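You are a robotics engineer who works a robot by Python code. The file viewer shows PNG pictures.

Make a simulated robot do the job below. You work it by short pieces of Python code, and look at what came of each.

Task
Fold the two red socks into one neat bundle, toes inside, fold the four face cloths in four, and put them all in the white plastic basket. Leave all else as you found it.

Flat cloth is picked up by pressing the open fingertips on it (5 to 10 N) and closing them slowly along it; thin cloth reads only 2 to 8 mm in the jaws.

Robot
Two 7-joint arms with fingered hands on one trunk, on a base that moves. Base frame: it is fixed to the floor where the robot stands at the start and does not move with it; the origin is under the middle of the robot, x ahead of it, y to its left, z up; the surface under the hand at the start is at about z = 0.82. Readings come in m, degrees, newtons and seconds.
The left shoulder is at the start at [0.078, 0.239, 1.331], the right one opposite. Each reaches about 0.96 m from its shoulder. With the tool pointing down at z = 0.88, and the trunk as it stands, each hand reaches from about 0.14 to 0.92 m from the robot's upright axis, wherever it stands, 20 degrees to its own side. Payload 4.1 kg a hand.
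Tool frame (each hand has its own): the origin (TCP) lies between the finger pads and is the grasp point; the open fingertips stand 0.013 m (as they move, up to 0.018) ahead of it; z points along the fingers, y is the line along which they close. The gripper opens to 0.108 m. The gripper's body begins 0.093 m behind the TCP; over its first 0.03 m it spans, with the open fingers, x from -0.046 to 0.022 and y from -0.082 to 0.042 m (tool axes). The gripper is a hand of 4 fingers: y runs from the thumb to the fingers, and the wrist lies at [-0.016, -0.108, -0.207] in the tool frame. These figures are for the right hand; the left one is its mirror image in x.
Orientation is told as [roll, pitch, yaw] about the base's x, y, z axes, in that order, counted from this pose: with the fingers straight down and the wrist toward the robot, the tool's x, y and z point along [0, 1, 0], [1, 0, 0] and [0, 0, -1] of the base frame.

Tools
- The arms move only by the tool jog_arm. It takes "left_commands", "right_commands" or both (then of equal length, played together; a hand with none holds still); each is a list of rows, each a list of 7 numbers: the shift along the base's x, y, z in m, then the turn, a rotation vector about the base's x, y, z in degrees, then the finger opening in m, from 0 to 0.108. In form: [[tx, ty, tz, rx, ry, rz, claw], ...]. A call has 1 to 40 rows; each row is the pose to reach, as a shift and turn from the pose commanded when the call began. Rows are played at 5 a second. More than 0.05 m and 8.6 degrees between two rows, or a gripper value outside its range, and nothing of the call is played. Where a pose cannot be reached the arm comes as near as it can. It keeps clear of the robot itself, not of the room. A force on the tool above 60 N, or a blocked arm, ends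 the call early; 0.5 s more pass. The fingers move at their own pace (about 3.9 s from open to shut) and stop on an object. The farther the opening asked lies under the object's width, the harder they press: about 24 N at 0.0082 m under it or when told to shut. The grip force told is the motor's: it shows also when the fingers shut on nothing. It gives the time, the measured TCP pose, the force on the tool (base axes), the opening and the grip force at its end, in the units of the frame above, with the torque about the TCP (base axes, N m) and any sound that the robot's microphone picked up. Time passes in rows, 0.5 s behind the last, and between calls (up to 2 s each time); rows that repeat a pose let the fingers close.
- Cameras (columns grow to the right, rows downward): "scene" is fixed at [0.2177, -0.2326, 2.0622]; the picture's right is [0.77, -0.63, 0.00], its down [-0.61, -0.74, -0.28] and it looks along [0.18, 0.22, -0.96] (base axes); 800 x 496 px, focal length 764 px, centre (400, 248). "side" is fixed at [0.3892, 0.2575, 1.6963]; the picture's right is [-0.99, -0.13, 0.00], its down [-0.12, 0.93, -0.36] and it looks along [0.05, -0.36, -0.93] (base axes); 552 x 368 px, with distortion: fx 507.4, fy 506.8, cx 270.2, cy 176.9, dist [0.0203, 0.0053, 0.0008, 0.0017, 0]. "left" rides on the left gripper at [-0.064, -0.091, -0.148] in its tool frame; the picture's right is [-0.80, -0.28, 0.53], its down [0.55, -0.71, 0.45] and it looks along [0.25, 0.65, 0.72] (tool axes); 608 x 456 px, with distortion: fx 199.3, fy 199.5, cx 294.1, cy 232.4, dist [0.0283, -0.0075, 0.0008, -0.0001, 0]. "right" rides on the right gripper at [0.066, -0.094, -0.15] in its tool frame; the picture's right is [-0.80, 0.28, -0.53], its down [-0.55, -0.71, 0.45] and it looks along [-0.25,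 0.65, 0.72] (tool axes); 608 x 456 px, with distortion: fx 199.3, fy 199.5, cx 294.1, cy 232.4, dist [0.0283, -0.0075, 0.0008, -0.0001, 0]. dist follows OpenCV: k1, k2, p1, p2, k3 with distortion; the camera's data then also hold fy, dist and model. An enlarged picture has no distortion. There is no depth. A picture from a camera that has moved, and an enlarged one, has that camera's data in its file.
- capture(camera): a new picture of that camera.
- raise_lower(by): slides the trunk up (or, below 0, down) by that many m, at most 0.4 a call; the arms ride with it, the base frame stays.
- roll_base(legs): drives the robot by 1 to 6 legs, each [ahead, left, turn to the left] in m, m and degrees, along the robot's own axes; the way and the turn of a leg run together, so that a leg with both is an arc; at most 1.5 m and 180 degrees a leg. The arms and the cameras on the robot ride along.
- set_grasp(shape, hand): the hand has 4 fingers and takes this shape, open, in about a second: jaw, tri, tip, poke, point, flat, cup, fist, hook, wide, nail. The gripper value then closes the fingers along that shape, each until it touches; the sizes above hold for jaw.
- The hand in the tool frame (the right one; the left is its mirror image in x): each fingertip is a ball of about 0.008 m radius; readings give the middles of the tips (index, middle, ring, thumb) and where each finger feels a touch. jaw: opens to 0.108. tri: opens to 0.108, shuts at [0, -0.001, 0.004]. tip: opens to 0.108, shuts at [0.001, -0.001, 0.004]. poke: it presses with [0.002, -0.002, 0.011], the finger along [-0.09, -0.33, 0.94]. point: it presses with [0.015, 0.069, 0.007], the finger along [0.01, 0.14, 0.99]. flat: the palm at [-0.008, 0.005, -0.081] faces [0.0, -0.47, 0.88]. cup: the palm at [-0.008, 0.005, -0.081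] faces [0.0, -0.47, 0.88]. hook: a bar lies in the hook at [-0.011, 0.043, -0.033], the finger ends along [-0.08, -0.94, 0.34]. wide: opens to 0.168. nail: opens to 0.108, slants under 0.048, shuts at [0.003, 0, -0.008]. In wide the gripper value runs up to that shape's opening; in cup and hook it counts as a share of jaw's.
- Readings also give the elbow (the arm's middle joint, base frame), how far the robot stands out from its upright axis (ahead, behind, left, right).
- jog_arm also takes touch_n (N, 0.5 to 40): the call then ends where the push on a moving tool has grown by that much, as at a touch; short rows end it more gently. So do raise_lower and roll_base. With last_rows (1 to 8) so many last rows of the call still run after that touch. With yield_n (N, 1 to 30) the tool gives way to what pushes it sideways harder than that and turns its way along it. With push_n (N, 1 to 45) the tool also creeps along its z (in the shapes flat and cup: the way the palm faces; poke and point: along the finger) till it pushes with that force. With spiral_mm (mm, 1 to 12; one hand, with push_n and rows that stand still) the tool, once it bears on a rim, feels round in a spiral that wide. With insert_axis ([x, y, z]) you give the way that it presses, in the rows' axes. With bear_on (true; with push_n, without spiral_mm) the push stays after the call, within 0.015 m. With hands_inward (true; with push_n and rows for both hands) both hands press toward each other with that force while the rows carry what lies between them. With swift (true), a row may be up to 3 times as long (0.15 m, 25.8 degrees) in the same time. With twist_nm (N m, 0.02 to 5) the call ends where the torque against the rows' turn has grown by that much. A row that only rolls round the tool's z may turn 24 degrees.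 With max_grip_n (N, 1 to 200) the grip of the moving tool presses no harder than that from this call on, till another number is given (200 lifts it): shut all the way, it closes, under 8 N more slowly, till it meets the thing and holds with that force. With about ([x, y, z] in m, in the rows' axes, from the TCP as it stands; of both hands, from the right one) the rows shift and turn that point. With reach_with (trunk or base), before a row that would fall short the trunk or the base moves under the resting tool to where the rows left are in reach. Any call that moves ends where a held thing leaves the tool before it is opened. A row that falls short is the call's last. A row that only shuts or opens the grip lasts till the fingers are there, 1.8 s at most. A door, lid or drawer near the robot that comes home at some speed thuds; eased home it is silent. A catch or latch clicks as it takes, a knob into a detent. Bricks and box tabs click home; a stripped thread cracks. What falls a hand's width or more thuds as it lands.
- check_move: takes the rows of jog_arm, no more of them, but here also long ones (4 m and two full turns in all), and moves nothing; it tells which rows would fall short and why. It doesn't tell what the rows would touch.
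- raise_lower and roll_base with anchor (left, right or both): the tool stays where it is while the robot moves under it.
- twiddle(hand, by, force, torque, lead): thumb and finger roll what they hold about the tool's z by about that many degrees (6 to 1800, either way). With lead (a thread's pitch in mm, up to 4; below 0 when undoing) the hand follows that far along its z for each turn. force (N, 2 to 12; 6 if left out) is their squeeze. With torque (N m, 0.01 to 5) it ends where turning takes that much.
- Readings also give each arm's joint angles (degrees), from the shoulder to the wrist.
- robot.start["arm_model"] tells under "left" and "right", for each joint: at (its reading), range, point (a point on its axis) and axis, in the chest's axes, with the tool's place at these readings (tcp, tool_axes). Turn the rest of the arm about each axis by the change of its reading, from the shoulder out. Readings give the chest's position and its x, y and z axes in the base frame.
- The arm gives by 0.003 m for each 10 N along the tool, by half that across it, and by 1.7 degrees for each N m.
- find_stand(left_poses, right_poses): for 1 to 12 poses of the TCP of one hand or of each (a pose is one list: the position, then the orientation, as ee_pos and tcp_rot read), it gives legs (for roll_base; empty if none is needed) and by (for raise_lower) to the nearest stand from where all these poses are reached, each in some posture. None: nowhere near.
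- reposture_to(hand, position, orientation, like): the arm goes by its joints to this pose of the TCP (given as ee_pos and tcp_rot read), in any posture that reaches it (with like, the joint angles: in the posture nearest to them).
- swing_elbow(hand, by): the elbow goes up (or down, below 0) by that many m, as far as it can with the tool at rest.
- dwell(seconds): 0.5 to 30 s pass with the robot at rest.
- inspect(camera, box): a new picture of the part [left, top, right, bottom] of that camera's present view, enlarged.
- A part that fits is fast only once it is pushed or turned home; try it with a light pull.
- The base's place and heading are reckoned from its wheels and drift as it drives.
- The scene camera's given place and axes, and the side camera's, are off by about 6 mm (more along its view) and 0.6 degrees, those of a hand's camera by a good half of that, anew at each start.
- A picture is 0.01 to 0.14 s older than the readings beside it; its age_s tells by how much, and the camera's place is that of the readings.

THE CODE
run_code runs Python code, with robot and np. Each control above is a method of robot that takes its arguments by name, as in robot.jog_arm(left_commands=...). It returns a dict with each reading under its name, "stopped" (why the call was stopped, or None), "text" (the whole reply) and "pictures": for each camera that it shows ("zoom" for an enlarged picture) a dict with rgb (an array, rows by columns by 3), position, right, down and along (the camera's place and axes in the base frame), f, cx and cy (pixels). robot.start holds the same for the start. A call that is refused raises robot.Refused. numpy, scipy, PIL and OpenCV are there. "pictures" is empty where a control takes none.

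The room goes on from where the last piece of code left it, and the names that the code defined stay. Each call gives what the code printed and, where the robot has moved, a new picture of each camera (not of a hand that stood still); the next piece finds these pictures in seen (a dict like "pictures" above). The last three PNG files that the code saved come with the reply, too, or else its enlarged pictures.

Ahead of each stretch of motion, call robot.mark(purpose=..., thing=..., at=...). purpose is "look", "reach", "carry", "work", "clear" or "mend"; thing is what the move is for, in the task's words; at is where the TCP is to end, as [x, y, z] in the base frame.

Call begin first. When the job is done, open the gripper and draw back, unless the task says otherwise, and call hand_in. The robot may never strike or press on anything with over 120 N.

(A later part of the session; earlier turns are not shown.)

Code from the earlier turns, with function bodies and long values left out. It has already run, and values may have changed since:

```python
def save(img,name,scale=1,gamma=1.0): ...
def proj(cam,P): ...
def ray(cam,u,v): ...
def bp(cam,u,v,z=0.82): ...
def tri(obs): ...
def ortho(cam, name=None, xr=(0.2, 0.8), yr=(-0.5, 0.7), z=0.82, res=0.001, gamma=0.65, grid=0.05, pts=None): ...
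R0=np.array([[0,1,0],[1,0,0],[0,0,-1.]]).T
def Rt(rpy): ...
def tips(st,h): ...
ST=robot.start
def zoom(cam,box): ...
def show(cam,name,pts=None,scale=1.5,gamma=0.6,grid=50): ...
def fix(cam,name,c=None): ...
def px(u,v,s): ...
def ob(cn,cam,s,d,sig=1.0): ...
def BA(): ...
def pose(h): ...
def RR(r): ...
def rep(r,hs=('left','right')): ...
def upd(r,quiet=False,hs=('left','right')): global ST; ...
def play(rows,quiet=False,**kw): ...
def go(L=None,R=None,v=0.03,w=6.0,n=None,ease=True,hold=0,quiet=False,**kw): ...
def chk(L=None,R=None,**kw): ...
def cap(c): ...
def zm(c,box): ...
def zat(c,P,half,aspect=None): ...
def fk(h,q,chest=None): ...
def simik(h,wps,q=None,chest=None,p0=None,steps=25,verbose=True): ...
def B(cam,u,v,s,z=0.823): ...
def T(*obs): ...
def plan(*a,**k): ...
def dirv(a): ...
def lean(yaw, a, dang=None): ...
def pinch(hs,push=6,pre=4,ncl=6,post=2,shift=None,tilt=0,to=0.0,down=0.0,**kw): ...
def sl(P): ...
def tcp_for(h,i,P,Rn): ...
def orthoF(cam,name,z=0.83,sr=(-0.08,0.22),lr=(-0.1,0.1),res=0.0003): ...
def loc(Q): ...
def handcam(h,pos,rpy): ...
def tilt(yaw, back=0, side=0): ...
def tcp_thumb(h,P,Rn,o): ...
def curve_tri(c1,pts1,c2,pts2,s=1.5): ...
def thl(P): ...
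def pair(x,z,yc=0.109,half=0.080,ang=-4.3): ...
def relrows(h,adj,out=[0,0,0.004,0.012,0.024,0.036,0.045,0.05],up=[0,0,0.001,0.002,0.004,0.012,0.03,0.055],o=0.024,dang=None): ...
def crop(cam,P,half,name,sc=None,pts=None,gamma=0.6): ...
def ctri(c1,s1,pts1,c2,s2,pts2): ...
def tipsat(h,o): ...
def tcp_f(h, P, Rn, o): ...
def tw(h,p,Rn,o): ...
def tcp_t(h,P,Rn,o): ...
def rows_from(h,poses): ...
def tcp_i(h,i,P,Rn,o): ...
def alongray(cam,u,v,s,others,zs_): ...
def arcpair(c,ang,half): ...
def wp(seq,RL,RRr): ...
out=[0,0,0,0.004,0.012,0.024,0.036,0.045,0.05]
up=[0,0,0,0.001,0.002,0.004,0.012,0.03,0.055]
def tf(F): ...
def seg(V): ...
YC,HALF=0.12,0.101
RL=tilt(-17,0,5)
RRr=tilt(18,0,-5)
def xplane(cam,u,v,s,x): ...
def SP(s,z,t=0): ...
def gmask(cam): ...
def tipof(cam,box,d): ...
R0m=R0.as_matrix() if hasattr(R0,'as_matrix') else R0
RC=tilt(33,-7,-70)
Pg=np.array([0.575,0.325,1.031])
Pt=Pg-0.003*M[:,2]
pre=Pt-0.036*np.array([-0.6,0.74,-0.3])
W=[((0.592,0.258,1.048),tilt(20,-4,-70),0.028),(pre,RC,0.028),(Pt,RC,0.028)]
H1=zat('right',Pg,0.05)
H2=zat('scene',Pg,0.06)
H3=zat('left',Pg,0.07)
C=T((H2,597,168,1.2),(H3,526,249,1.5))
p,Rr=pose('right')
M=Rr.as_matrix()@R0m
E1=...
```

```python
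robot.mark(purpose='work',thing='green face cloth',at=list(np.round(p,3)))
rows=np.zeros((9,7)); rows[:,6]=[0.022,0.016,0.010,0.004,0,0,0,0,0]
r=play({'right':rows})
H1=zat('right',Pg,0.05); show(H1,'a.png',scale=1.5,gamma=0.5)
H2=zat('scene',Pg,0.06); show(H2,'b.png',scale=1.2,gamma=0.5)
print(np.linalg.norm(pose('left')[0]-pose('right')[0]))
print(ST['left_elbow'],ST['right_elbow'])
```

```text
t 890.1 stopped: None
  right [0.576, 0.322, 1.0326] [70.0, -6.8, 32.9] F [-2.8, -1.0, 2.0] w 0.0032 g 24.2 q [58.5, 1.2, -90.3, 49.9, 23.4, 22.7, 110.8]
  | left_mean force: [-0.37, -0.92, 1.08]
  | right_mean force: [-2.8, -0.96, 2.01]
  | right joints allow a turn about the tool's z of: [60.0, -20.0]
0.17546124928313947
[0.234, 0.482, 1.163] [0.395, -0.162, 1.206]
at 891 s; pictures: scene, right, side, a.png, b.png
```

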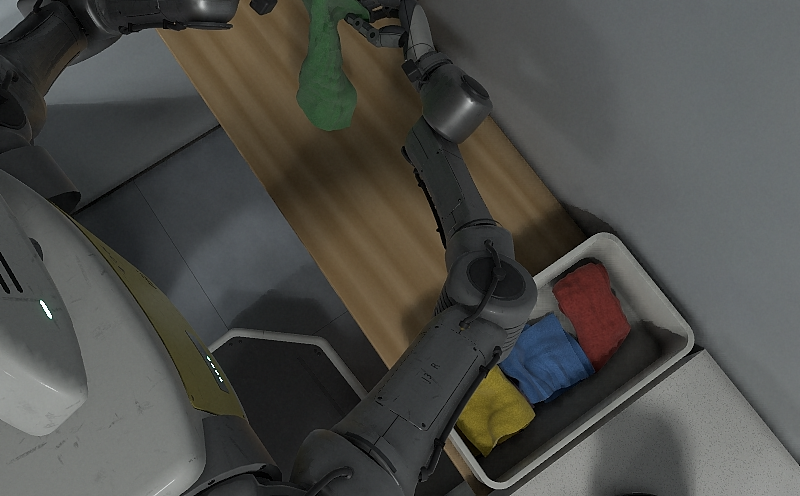

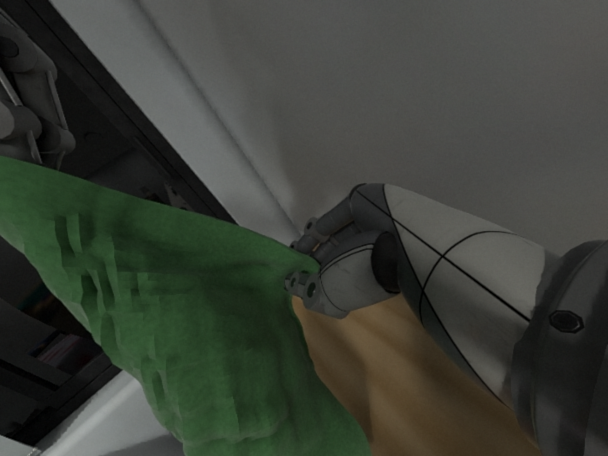

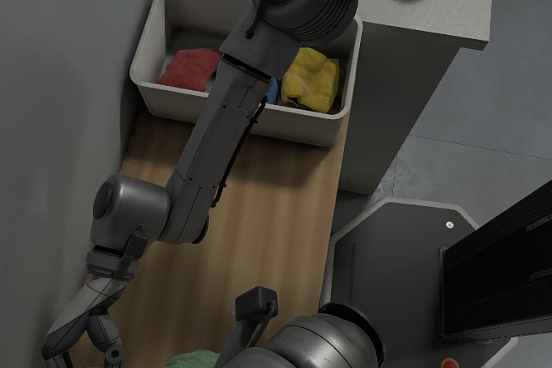

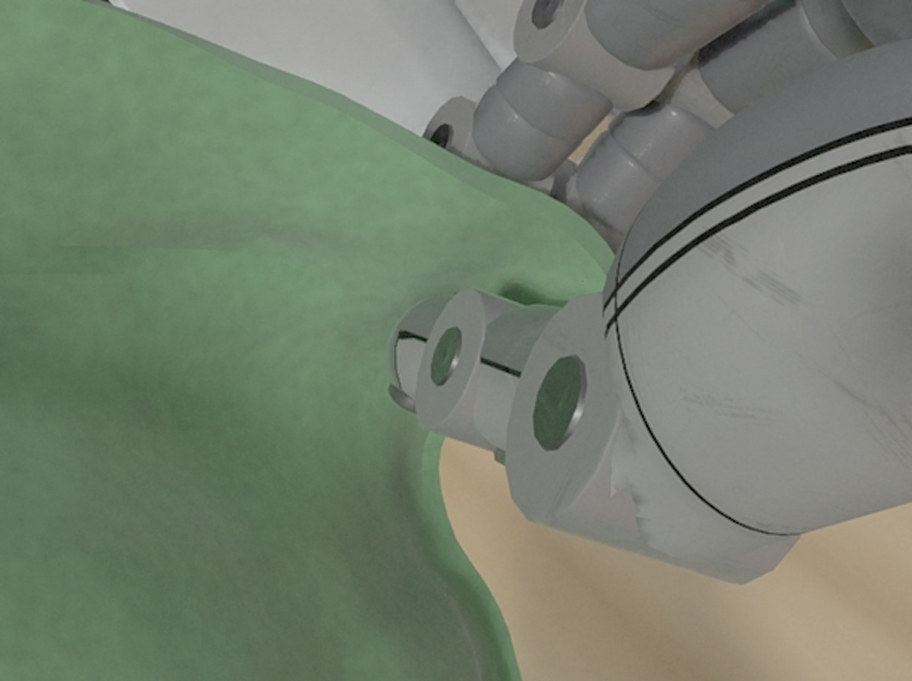

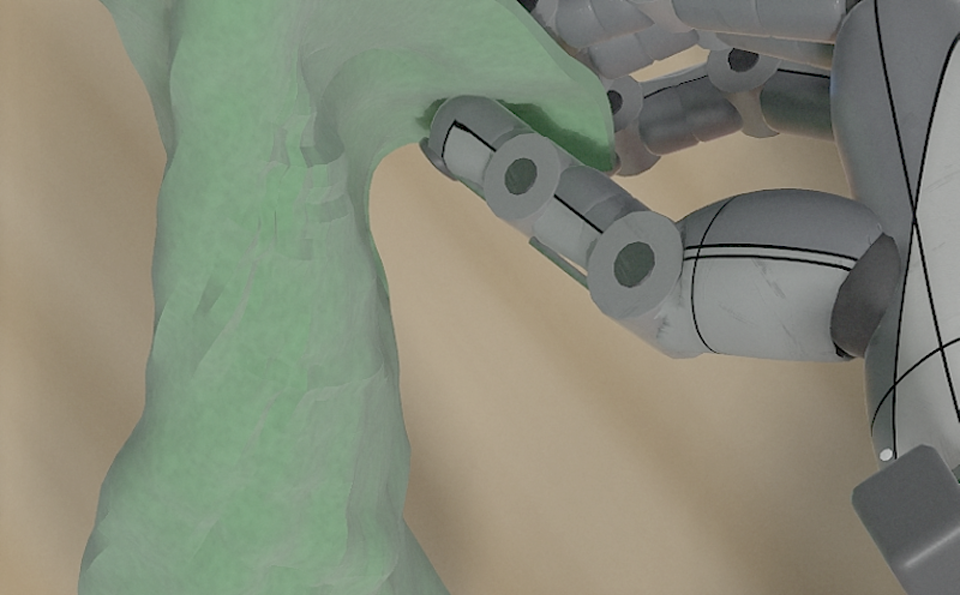

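```python
YC=0.12
WL=[((0.53,0.295,1.18),tilt(-7,1,-3),0),((0.555,0.25,1.15),tilt(-13,0,2),0),((0.57,YC+0.094,1.11),tilt(-17,0,5),0)]
WR=[((0.575,0.22,1.05),tilt(27,-4,-52),0),((0.572,0.10,1.085),tilt(21,-1,-25),0),((0.57,YC-0.094,1.11),tilt(18,0,-5),0)]
chk(L=WL,R=WR)
simik('left',[(w[0],w[1]) for w in WL]); simik('right',[(w[0],w[1]) for w in WR])
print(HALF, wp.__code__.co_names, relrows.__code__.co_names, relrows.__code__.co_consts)
print(out,up)
```

```text
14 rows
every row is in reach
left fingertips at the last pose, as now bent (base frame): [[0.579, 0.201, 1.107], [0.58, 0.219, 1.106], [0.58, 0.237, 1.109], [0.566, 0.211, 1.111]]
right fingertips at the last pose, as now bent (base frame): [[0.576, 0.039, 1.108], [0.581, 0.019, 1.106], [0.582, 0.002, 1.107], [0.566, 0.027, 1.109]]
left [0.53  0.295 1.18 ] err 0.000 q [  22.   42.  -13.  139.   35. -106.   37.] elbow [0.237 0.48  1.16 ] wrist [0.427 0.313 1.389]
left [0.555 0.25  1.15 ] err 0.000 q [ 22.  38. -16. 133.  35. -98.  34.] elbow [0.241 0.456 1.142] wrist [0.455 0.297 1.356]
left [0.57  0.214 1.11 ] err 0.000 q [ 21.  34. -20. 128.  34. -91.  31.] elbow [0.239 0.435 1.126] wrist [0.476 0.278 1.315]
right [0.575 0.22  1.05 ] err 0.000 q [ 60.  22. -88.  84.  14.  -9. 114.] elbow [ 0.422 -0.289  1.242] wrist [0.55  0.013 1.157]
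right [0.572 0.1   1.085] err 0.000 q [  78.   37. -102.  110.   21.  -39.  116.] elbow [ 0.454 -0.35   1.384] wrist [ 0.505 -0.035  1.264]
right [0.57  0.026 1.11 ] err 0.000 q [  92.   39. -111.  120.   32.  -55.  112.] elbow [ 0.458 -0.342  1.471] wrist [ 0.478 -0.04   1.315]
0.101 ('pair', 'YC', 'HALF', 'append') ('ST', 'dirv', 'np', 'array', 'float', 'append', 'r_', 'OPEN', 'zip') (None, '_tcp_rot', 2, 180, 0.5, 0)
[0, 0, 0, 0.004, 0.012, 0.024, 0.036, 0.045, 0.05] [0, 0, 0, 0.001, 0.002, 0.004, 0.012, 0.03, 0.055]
at 891 s; pictures: scene, side
```

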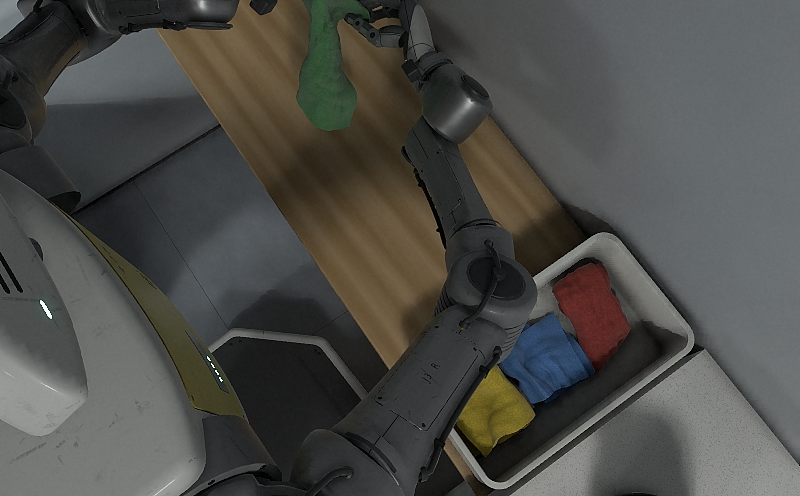

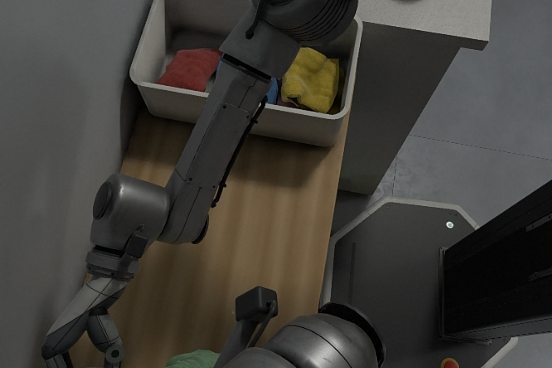

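```python
robot.mark(purpose='work',thing='green face cloth',at=[0.57,YC+0.094,1.11])
r=go(L=WL,R=WR,v=0.018,w=5,hold=3)
print(ST['left_elbow'],ST['right_elbow'])
H1=zat('right',(0.57,0.12,1.0),0.16); show(H1,'a.png',scale=1.5,gamma=0.5)
H2=zat('scene',(0.57,0.12,1.0),0.18); show(H2,'b.png',scale=1.2,gamma=0.5)
H3=zat('left',(0.57,0.12,1.0),0.16); show(H3,'c.png',scale=1.5,gamma=0.5)
```

```text
t 896.9 stopped: None
  left [0.5681, 0.213, 1.1114] [-4.9, -0.3, -16.7] F [0.0, 0.4, 0.9] w 0.0046 g 24.1 q [21.9, 39.2, -23.7, 129.6, 35.0, -88.3, 35.7]
  right [0.5699, 0.0263, 1.1096] [4.9, -0.1, 18.3] F [-1.0, 0.8, -0.2] w 0.0028 g 24.3 q [91.9, 39.5, -110.3, 121.4, 31.6, -55.9, 111.9]
  | left_mean force: [0.0, 0.41, 0.78]
  | right_mean force: [-1.37, -0.35, -0.66]
  | left joints allow a turn about the tool's z of: [230.0, -50.0]
  | right joints allow a turn about the tool's z of: [90.0, -290.0]
[0.239, 0.46, 1.144] [0.457, -0.345, 1.47]
at 898 s; pictures: scene, right, left, side, a.png, b.png, c.png
```

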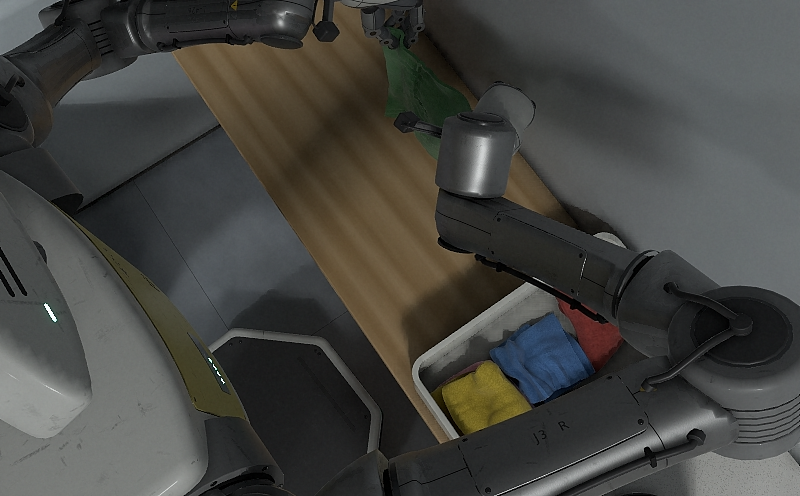

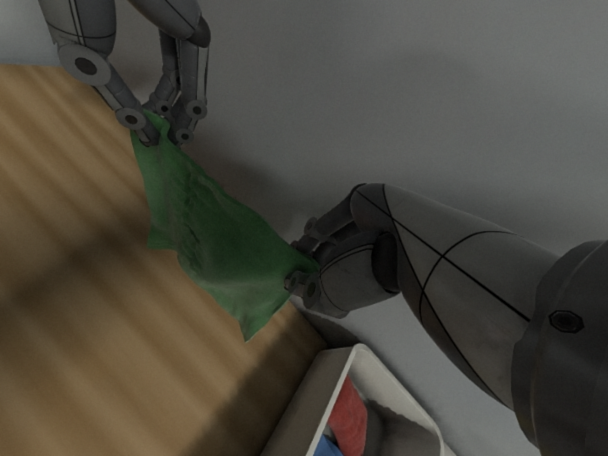

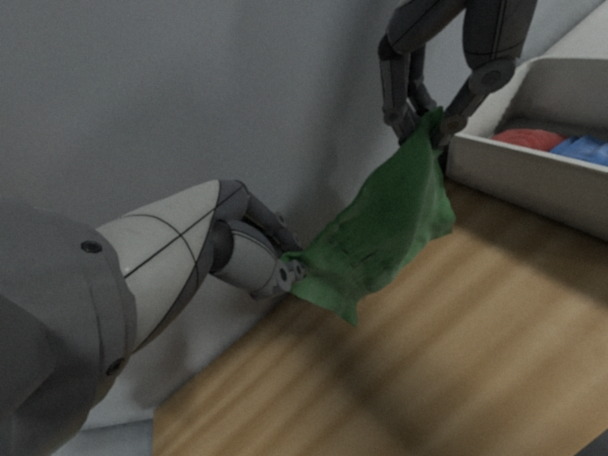

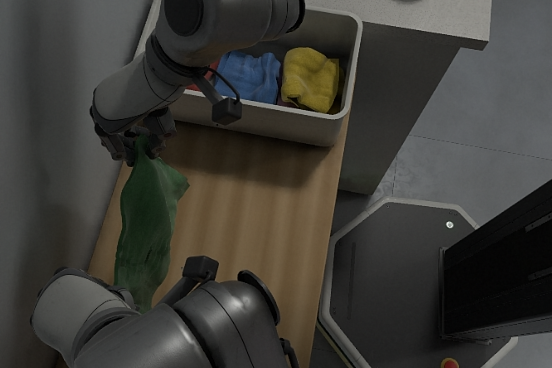

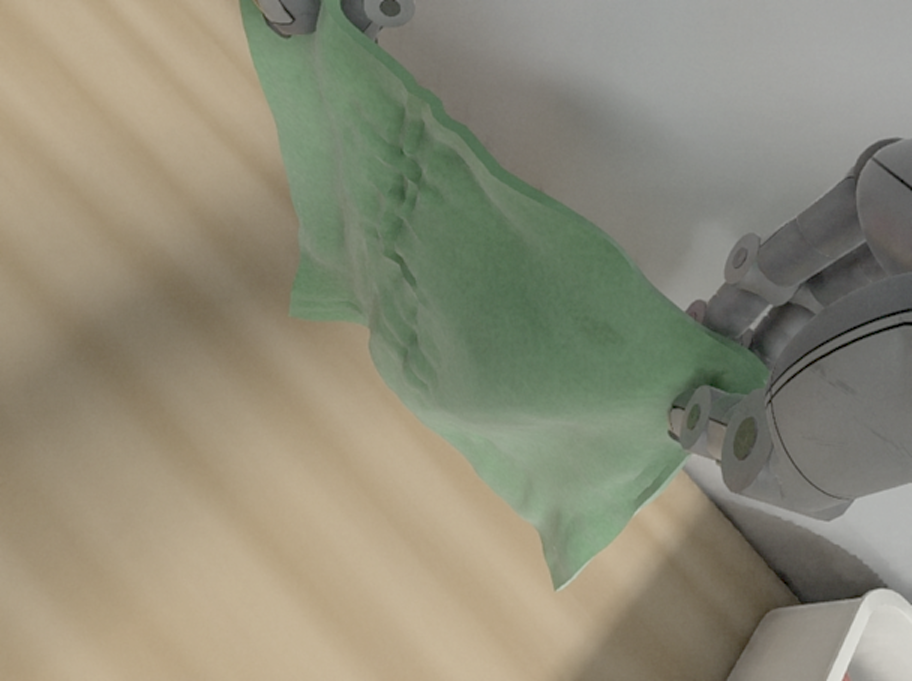

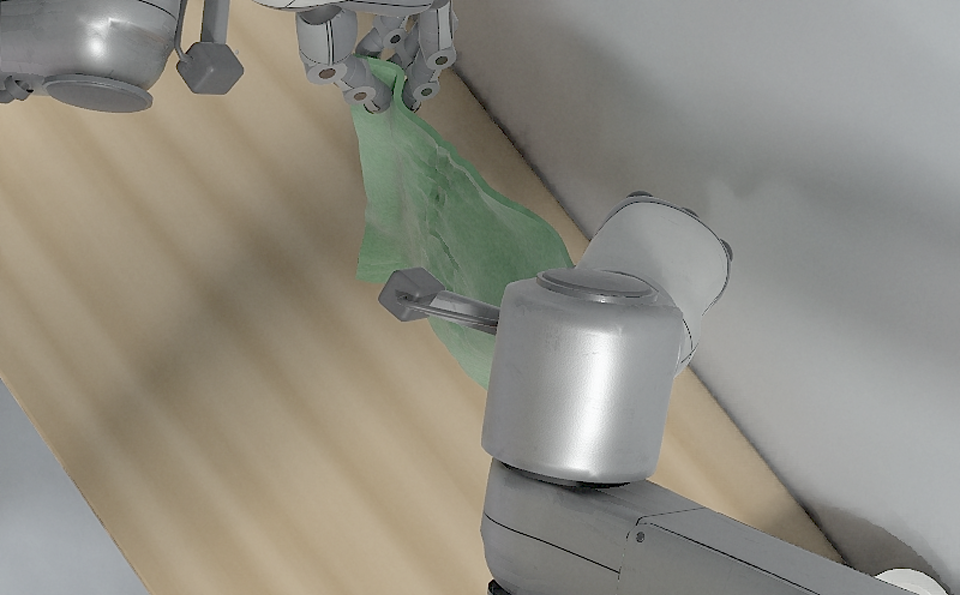

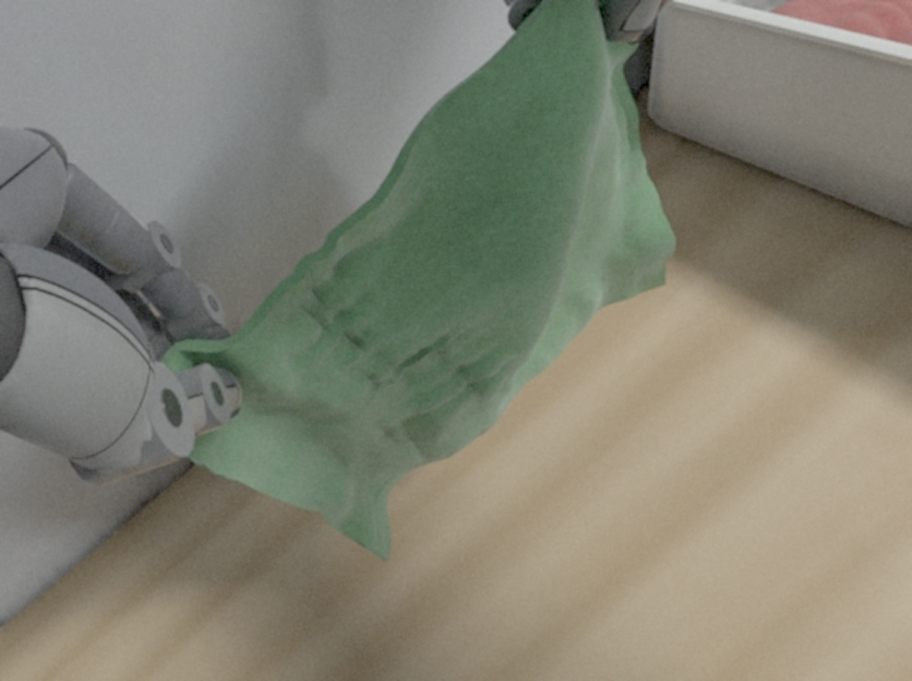

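```python
print('LL',T((H1,290,317,1.5),(H3,388,558,1.5)),'LR',T((H1,557,590,1.5),(H3,665,284,1.5)))
print(RL.as_euler('xyz',degrees=True),RRr.as_euler('xyz',degrees=True))
HALF=0.099
x=wp([(0.578,1.075),(0.556,1.035),(0.506,0.986),(0.458,0.942)],RL,RRr)
print(type(x),len(x))
for a in x: print(a if not isinstance(a,list) else [(np.round(w[0],3),np.round(w[1].as_euler('xyz',degrees=True)),w[2]) for w in a])
```

```text
LL (array([0.5572, 0.2205, 0.8818]), np.float64(1.3)) LR (array([ 0.557 , -0.0081,  0.8906]), np.float64(0.3))
[ -5.   0. -17.] [ 5.  0. 18.]
<class 'tuple'> 2
[(array([0.578, 0.219, 1.075]), array([ -5.,   0., -17.]), 0), (array([0.556, 0.219, 1.035]), array([ -5.,   0., -17.]), 0), (array([0.506, 0.219, 0.986]), array([ -5.,   0., -17.]), 0), (array([0.458, 0.219, 0.942]), array([ -5.,   0., -17.]), 0)]
[(array([0.578, 0.021, 1.075]), array([ 5.,  0., 18.]), 0), (array([0.556, 0.021, 1.035]), array([ 5.,  0., 18.]), 0), (array([0.506, 0.021, 0.986]), array([ 5.,  0., 18.]), 0), (array([0.458, 0.021, 0.942]), array([ 5.,  0., 18.]), 0)]
at 898 s; pictures: none, as the robot has not moved
```

```python
WL,WR=wp([(0.584,1.075),(0.562,1.035),(0.510,0.986),(0.462,0.942)],RL,RRr)
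chk(L=WL,R=WR)
simik('left',[(w[0],w[1]) for w in WL]); simik('right',[(w[0],w[1]) for w in WR])
```

```text
9 rows
every row is in reach
left fingertips at the last pose, as now bent (base frame): [[0.473, 0.206, 0.937], [0.473, 0.225, 0.937], [0.474, 0.243, 0.939], [0.46, 0.216, 0.942]]
right fingertips at the last pose, as now bent (base frame): [[0.468, 0.033, 0.94], [0.473, 0.014, 0.937], [0.474, -0.004, 0.94], [0.459, 0.022, 0.941]]
left [0.584 0.219 1.075] err 0.000 q [ 21.  38. -25. 123.  34. -82.  32.] elbow [0.234 0.456 1.136] wrist [0.49  0.283 1.28 ]
left [0.562 0.219 1.035] err 0.000 q [ 15.  37. -27. 123.  29. -78.  31.] elbow [0.2   0.455 1.119] wrist [0.468 0.283 1.24 ]
left [0.51  0.219 0.986] err 0.000 q [  6.  37. -29. 126.  22. -73.  31.] elbow [0.137 0.455 1.1  ] wrist [0.416 0.283 1.191]
left [0.462 0.219 0.942] err 0.000 q [ -3.  36. -31. 127.  16. -67.  30.] elbow [0.078 0.451 1.091] wrist [0.368 0.283 1.147]
right [0.584 0.021 1.075] err 0.000 q [  88.   38. -111.  116.   29.  -53.  111.] elbow [ 0.46  -0.343  1.441] wrist [ 0.492 -0.045  1.28 ]
right [0.562 0.021 1.035] err 0.000 q [  83.   36. -113.  116.   22.  -55.  114.] elbow [ 0.46  -0.342  1.405] wrist [ 0.47  -0.045  1.24 ]
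right [0.51  0.021 0.986] err 0.000 q [  76.   34. -115.  118.   14.  -61.  118.] elbow [ 0.453 -0.341  1.354] wrist [ 0.418 -0.045  1.191]
right [0.462 0.021 0.942] err 0.000 q [  70.   31. -118.  118.    7.  -67.  122.] elbow [ 0.442 -0.335  1.305] wrist [ 0.37  -0.045  1.147]
at 898 s; pictures: scene, side
```

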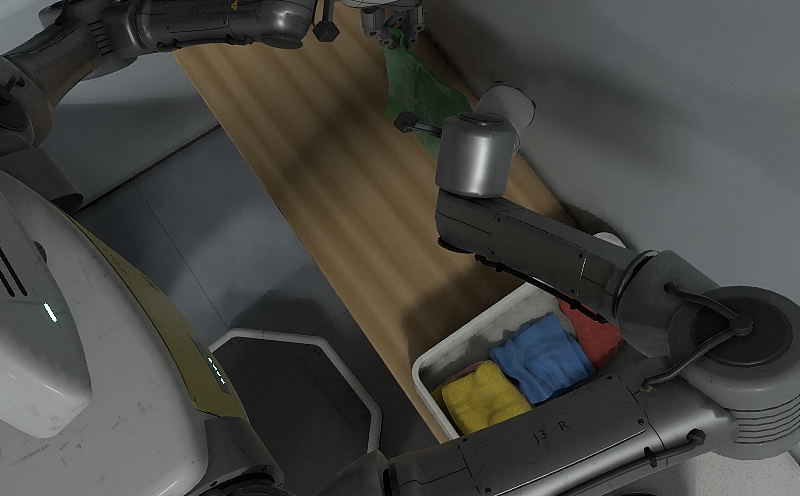

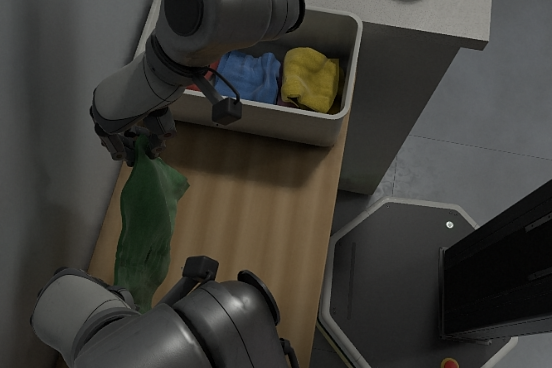

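```python
robot.mark(purpose='work',thing='green face cloth',at=[0.462,0.219,0.942])
r=go(L=WL,R=WR,v=0.014,w=5)
S2=zat('side',(0.52,0.12,0.86),0.17); show(S2,'a.png',scale=1.6,gamma=0.5)
H2=zat('scene',(0.52,0.12,0.86),0.17); show(H2,'b.png',scale=1.2,gamma=0.5)
H1=zat('right',(0.52,0.12,0.86),0.16); show(H1,'c.png',scale=1.5,gamma=0.5)
```

```text
t 902.1 stopped: None
  left [0.4613, 0.2186, 0.9415] [-5.1, 0.1, -17.0] F [0.2, 0.0, 1.1] w 0.0046 g 24.3 q [-3.3, 35.7, -31.2, 126.6, 15.8, -66.6, 29.6]
  right [0.4623, 0.0207, 0.9416] [4.9, 0.0, 17.8] F [-0.4, 0.0, -0.9] w 0.0028 g 23.4 q [69.9, 30.1, -118.2, 117.6, 6.3, -67.1, 122.4]
  | left joints allow a turn about the tool's z of: [290.0, -100.0]
  | right joints allow a turn about the tool's z of: [80.0, -310.0]
at 902 s; pictures: scene, right, left, side, a.png, b.png, c.png
```

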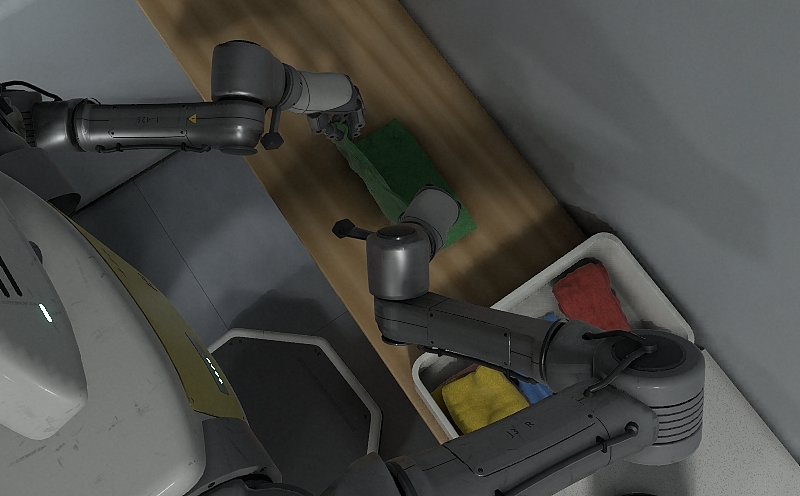

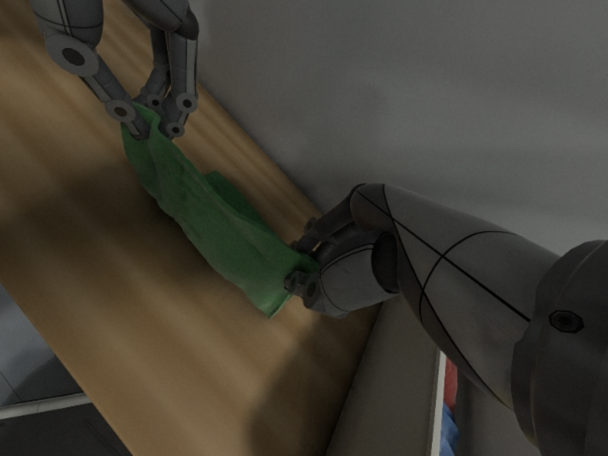

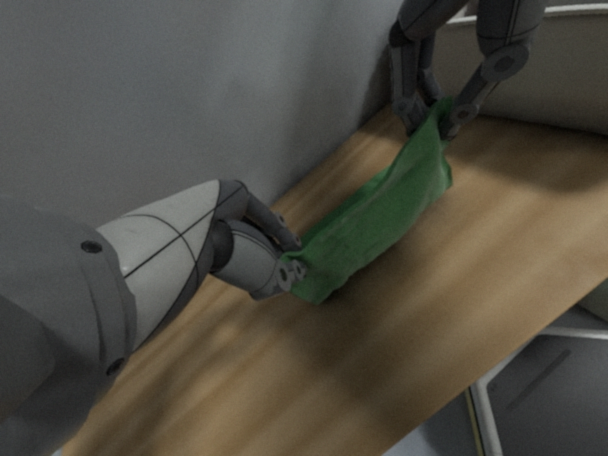

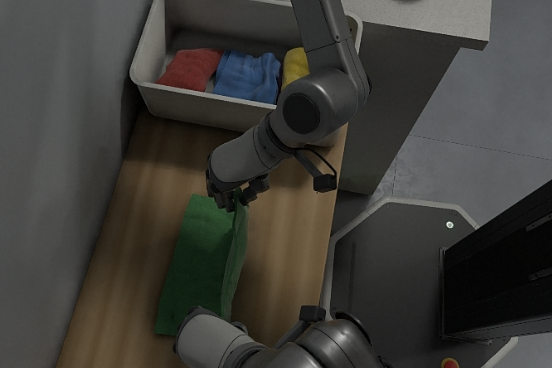

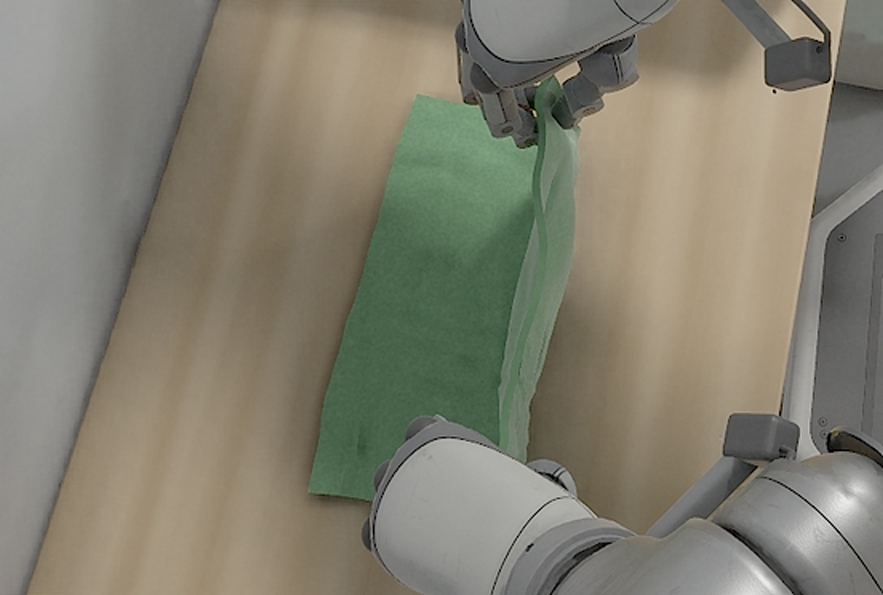

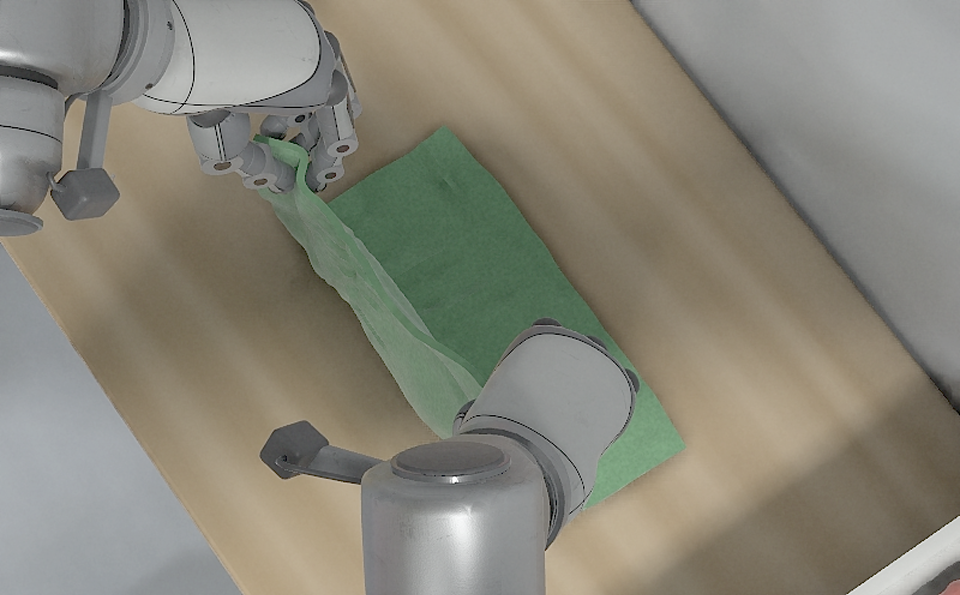

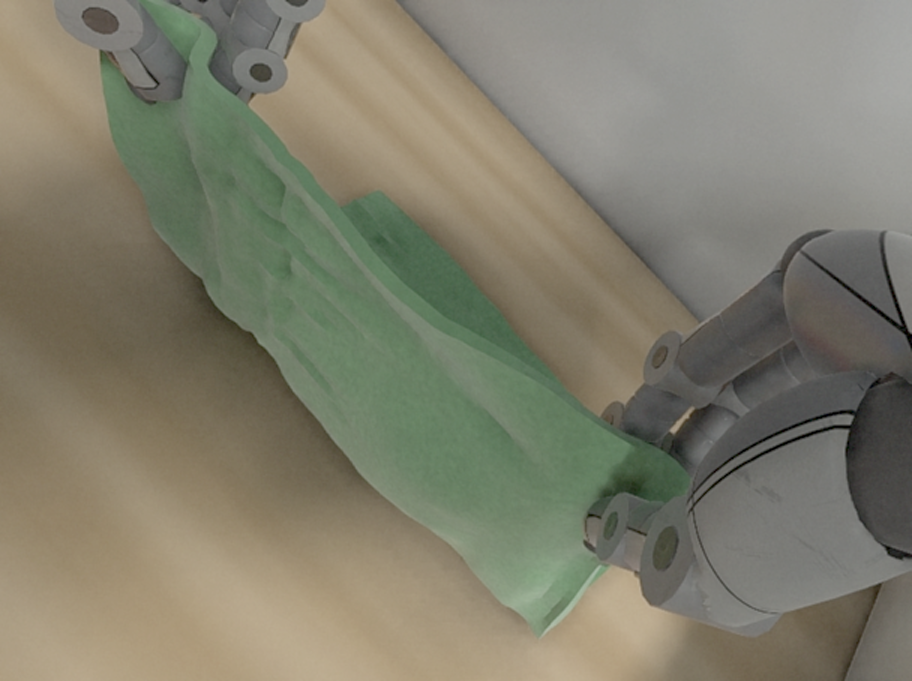

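```python
print('LL',T((S2,309,492,1.6),(H2,444,126,1.2)),B(S2,309,492,1.6),B(H2,444,126,1.2),B(H1,380,192,1.5))
print('LR',T((S2,417,95,1.6),(H2,686,448,1.2)),B(S2,417,95,1.6),B(H2,686,448,1.2))
pl=pose('left')[0]; pr=pose('right')[0]
K1=zat('right',pl,0.04); show(K1,'a.png',scale=1.5,gamma=0.5)
K2=zat('scene',pl,0.04); show(K2,'b.png',scale=1.2,gamma=0.5)
K3=zat('side',pr,0.045); show(K3,'c.png',scale=1.6,gamma=0.5)
```

```text
LL (array([0.5814, 0.23  , 0.8258]), np.float64(0.1)) [0.5821 0.2299 0.823 ] [0.5821 0.2311 0.823 ] [0.5845 0.2302 0.823 ]
LR (array([ 0.5639, -0.0152,  0.8228]), np.float64(0.1)) [ 0.564  -0.0151  0.823 ] [ 0.5637 -0.0152  0.823 ]
at 902 s; pictures: a.png, b.png, c.png
```

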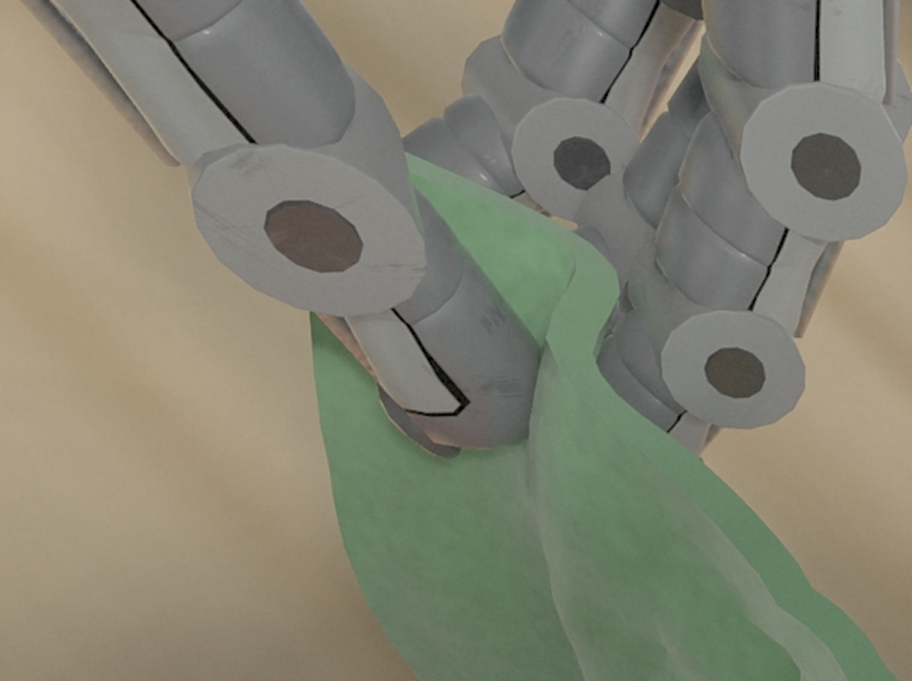

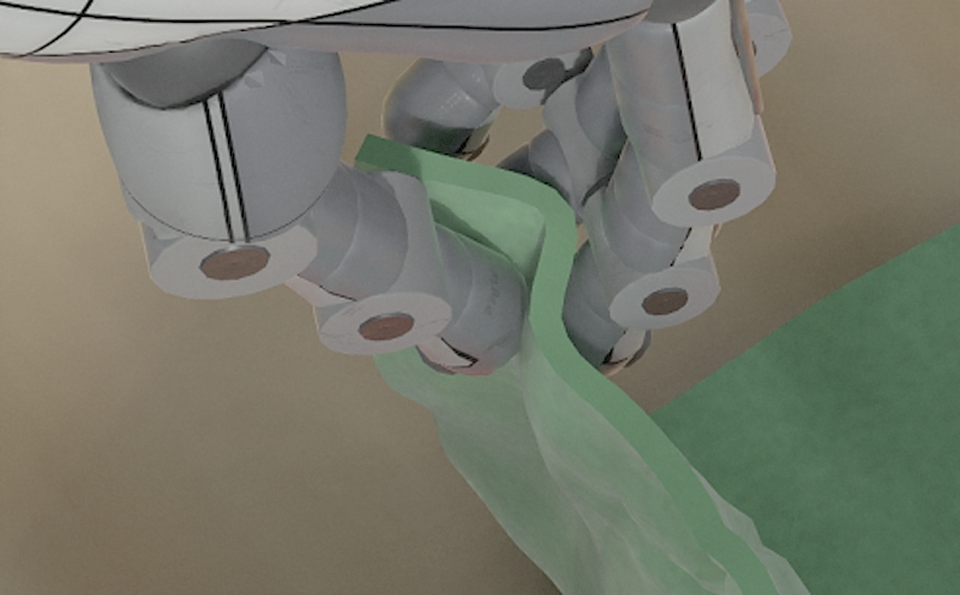

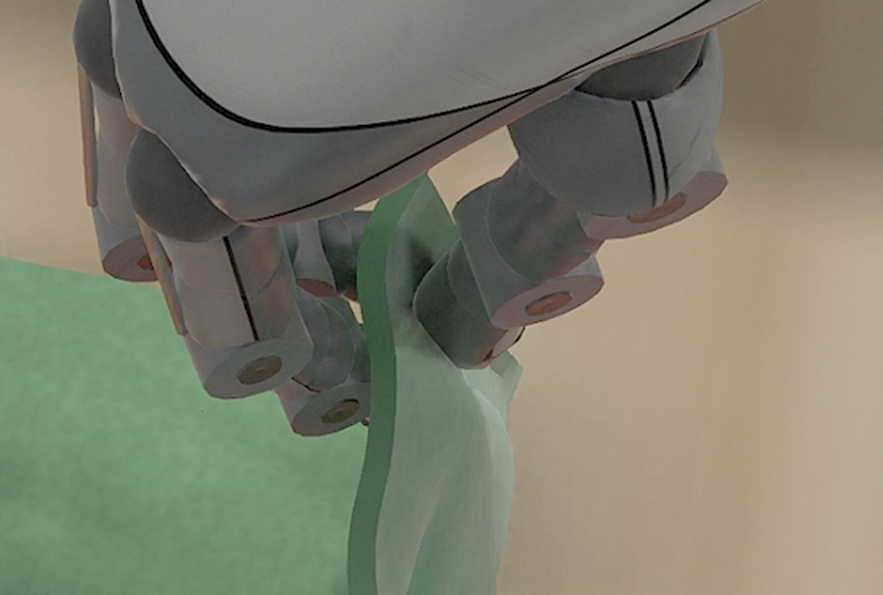

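```python
RLg=tilt(-20,0,5); RRg=tilt(15,0,-5)
WL=[((0.500,0.213,0.908),tilt(-18,0,5),0),((0.537,0.207,0.877),tilt(-19,0,5),0),((0.560,0.204,0.847),RLg,0)]
WR=[((0.486,0.014,0.908),tilt(17,0,-5),0),((0.517,0.007,0.877),tilt(16,0,-5),0),((0.537,0.004,0.847),RRg,0)]
chk(L=WL,R=WR)
robot.mark(purpose='work',thing='green face cloth',at=[0.560,0.204,0.847])
r=go(L=WL,R=WR,v=0.012,w=5)
S2=zat('side',(0.52,0.11,0.85),0.16); show(S2,'a.png',scale=1.6,gamma=0.5)
H2=zat('scene',(0.52,0.11,0.85),0.15); show(H2,'b.png',scale=1.2,gamma=0.5)
H1=zat('right',(0.52,0.11,0.85),0.14); show(H1,'c.png',scale=1.5,gamma=0.5)
for h in ('left','right'): print(np.round(relrows(h,[0,0,0],out,up,0.024,dang=0)[2:],3))
```

```text
7 rows
every row is in reach
left fingertips at the last pose, as now bent (base frame): [[0.571, 0.191, 0.843], [0.572, 0.21, 0.842], [0.574, 0.228, 0.845], [0.558, 0.202, 0.848]]
right fingertips at the last pose, as now bent (base frame): [[0.543, 0.016, 0.845], [0.547, -0.003, 0.843], [0.548, -0.021, 0.845], [0.534, 0.005, 0.847]]
t 905.6 stopped: None
  left [0.5607, 0.2039, 0.8475] [-4.9, 0.1, -20.3] F [0.0, -0.4, 1.5] w 0.0046 g 24.2 q [8.8, 29.3, -35.0, 98.8, 20.6, -51.9, 21.6]
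  right [0.5366, 0.0033, 0.8478] [5.1, 0.1, 15.3] F [-1.8, -0.6, 0.6] w 0.0028 g 24.1 q [62.7, 27.2, -117.4, 94.2, 3.4, -51.0, 121.7]
  | left joints allow a turn about the tool's z of: [210.0, -90.0]
  | right joints allow a turn about the tool's z of: [140.0, -360.0]
[[ 0.     0.     0.     0.     0.     0.     0.024]
 [ 0.     0.     0.     0.     0.     0.     0.024]
 [ 0.     0.     0.     0.     0.     0.     0.024]
 [ 0.004 -0.     0.001  0.     0.     0.     0.024]
 [ 0.012 -0.     0.002  0.     0.     0.     0.024]
 [ 0.024 -0.     0.004  0.     0.     0.     0.024]
 [ 0.036 -0.     0.012  0.     0.     0.     0.024]
 [ 0.045 -0.     0.03   0.     0.     0.     0.024]
 [ 0.05  -0.     0.055  0.     0.     0.     0.024]]
[[ 0.     0.     0.     0.     0.     0.     0.024]
 [ 0.     0.     0.     0.     0.     0.     0.024]
 [ 0.     0.     0.     0.     0.     0.     0.024]
 [ 0.004 -0.     0.001  0.     0.     0.     0.024]
 [ 0.012 -0.     0.002  0.     0.     0.     0.024]
 [ 0.024 -0.     0.004  0.     0.     0.     0.024]
 [ 0.036 -0.     0.012  0.     0.     0.     0.024]
 [ 0.045 -0.     0.03   0.     0.     0.     0.024]
 [ 0.05  -0.     0.055  0.     0.     0.     0.024]]
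at 906 s; pictures: scene, right, left, side, a.png, b.png, c.png
```

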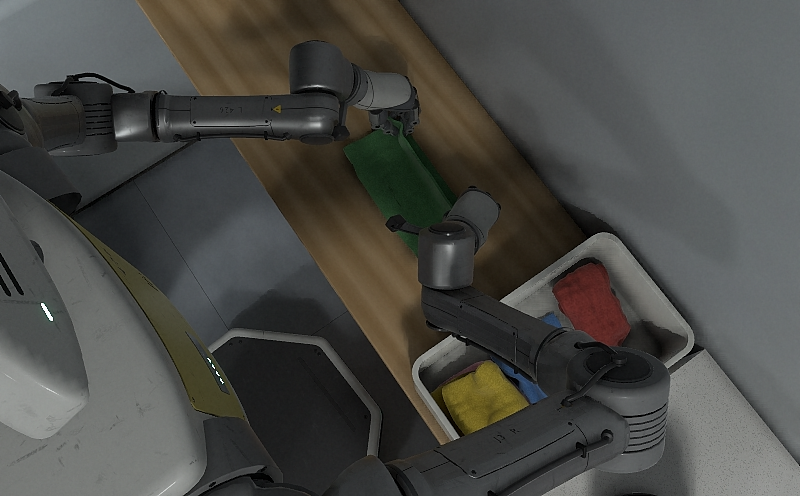

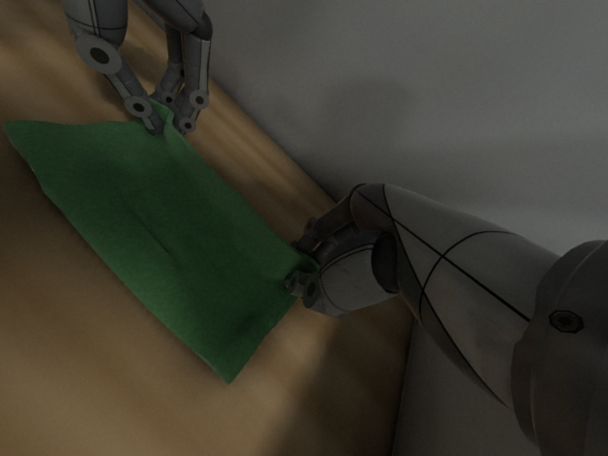

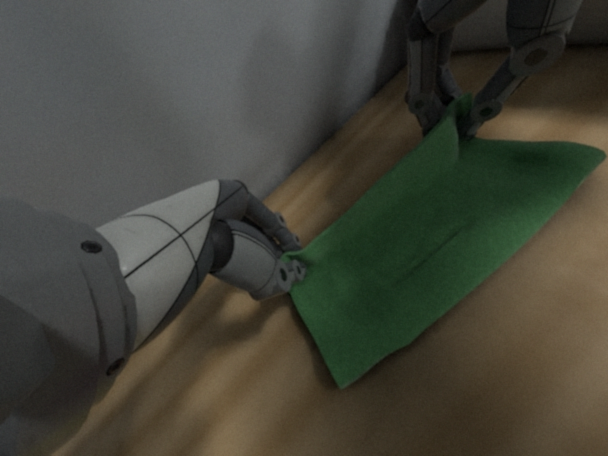

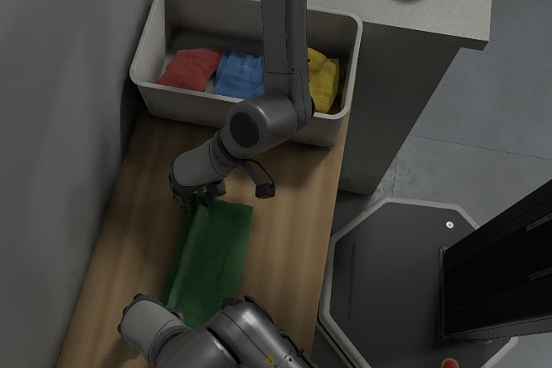

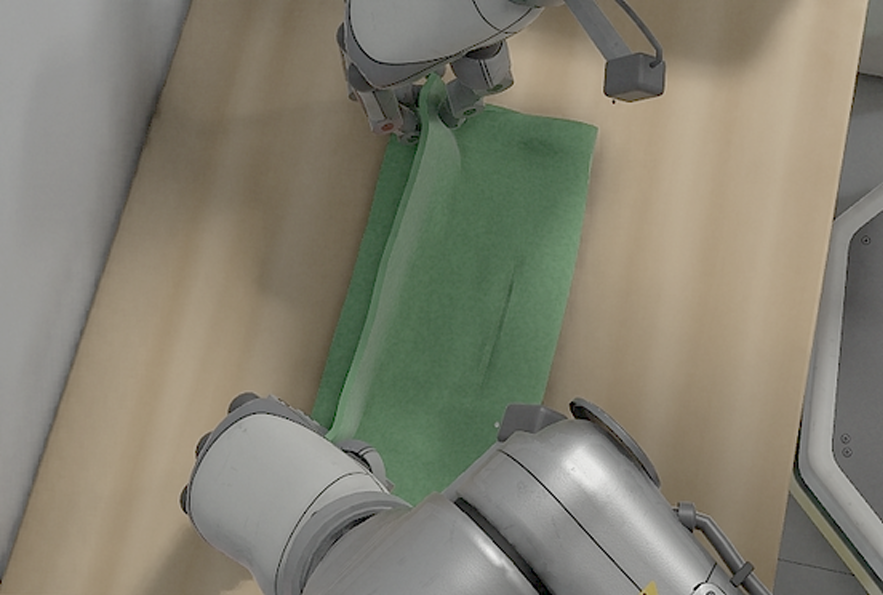

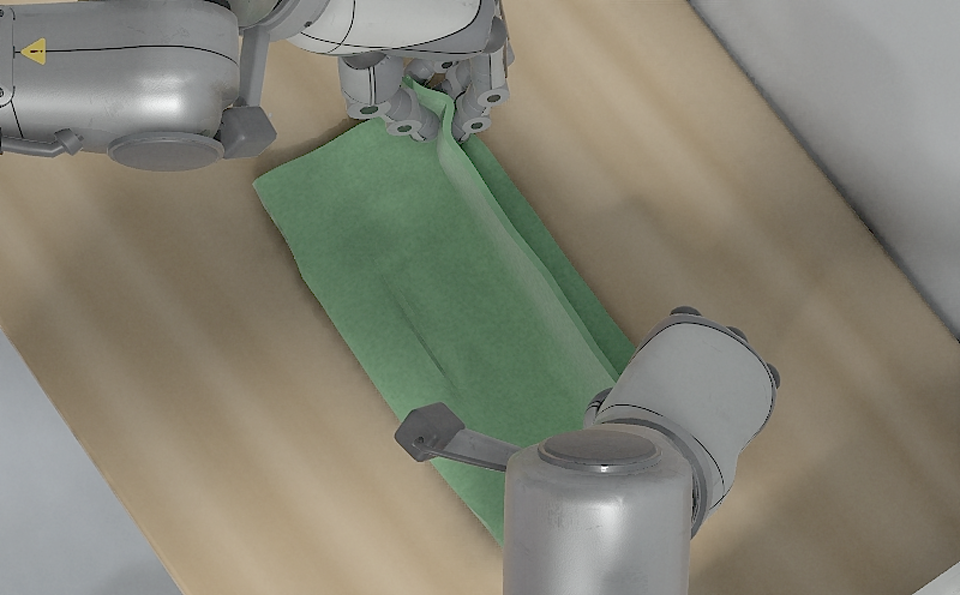

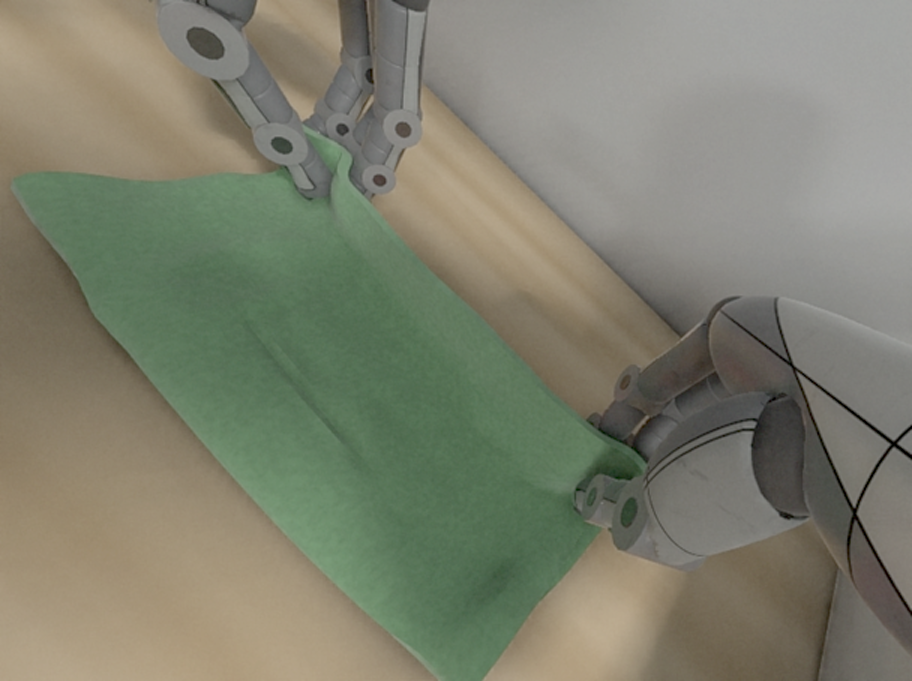

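```python
robot.mark(purpose='clear',thing='green face cloth',at=[0.61,0.216,0.902])
rl=relrows('left',[0,0,0],out,up,0.024,dang=0)[2:].copy(); rr=relrows('right',[0,0,0],out,up,0.024,dang=0)[2:].copy()
rl[:,1]+=np.array([0,0,0.001,0.003,0.006,0.010,0.012,0.012,0.012])
r=play({'left':rl,'right':rr})
S2=zat('side',(0.52,0.11,0.85),0.16); show(S2,'a.png',scale=1.6,gamma=0.5)
H2=zat('scene',(0.52,0.11,0.85),0.15); show(H2,'b.png',scale=1.2,gamma=0.5)
H1=zat('right',(0.52,0.11,0.83),0.15); show(H1,'c.png',scale=1.5,gamma=0.5)
```

```text
t 908.7 stopped: None
  left [0.6102, 0.2167, 0.9021] [-4.8, 0.1, -20.2] F [-0.4, -0.4, 1.1] w 0.0241 g 0.0 q [15.9, 32.1, -33.2, 99.4, 27.4, -57.2, 21.2]
  right [0.5866, 0.0041, 0.9029] [5.1, 0.1, 15.3] F [-0.7, -0.5, 1.6] w 0.0241 g 0.1 q [70.6, 29.4, -116.9, 96.0, 11.2, -47.5, 119.1]
  | left joints allow a turn about the tool's z of: [200.0, -190.0]
  | right joints allow a turn about the tool's z of: [140.0, -140.0]
at 909 s; pictures: scene, right, left, side, a.png, b.png, c.png
```

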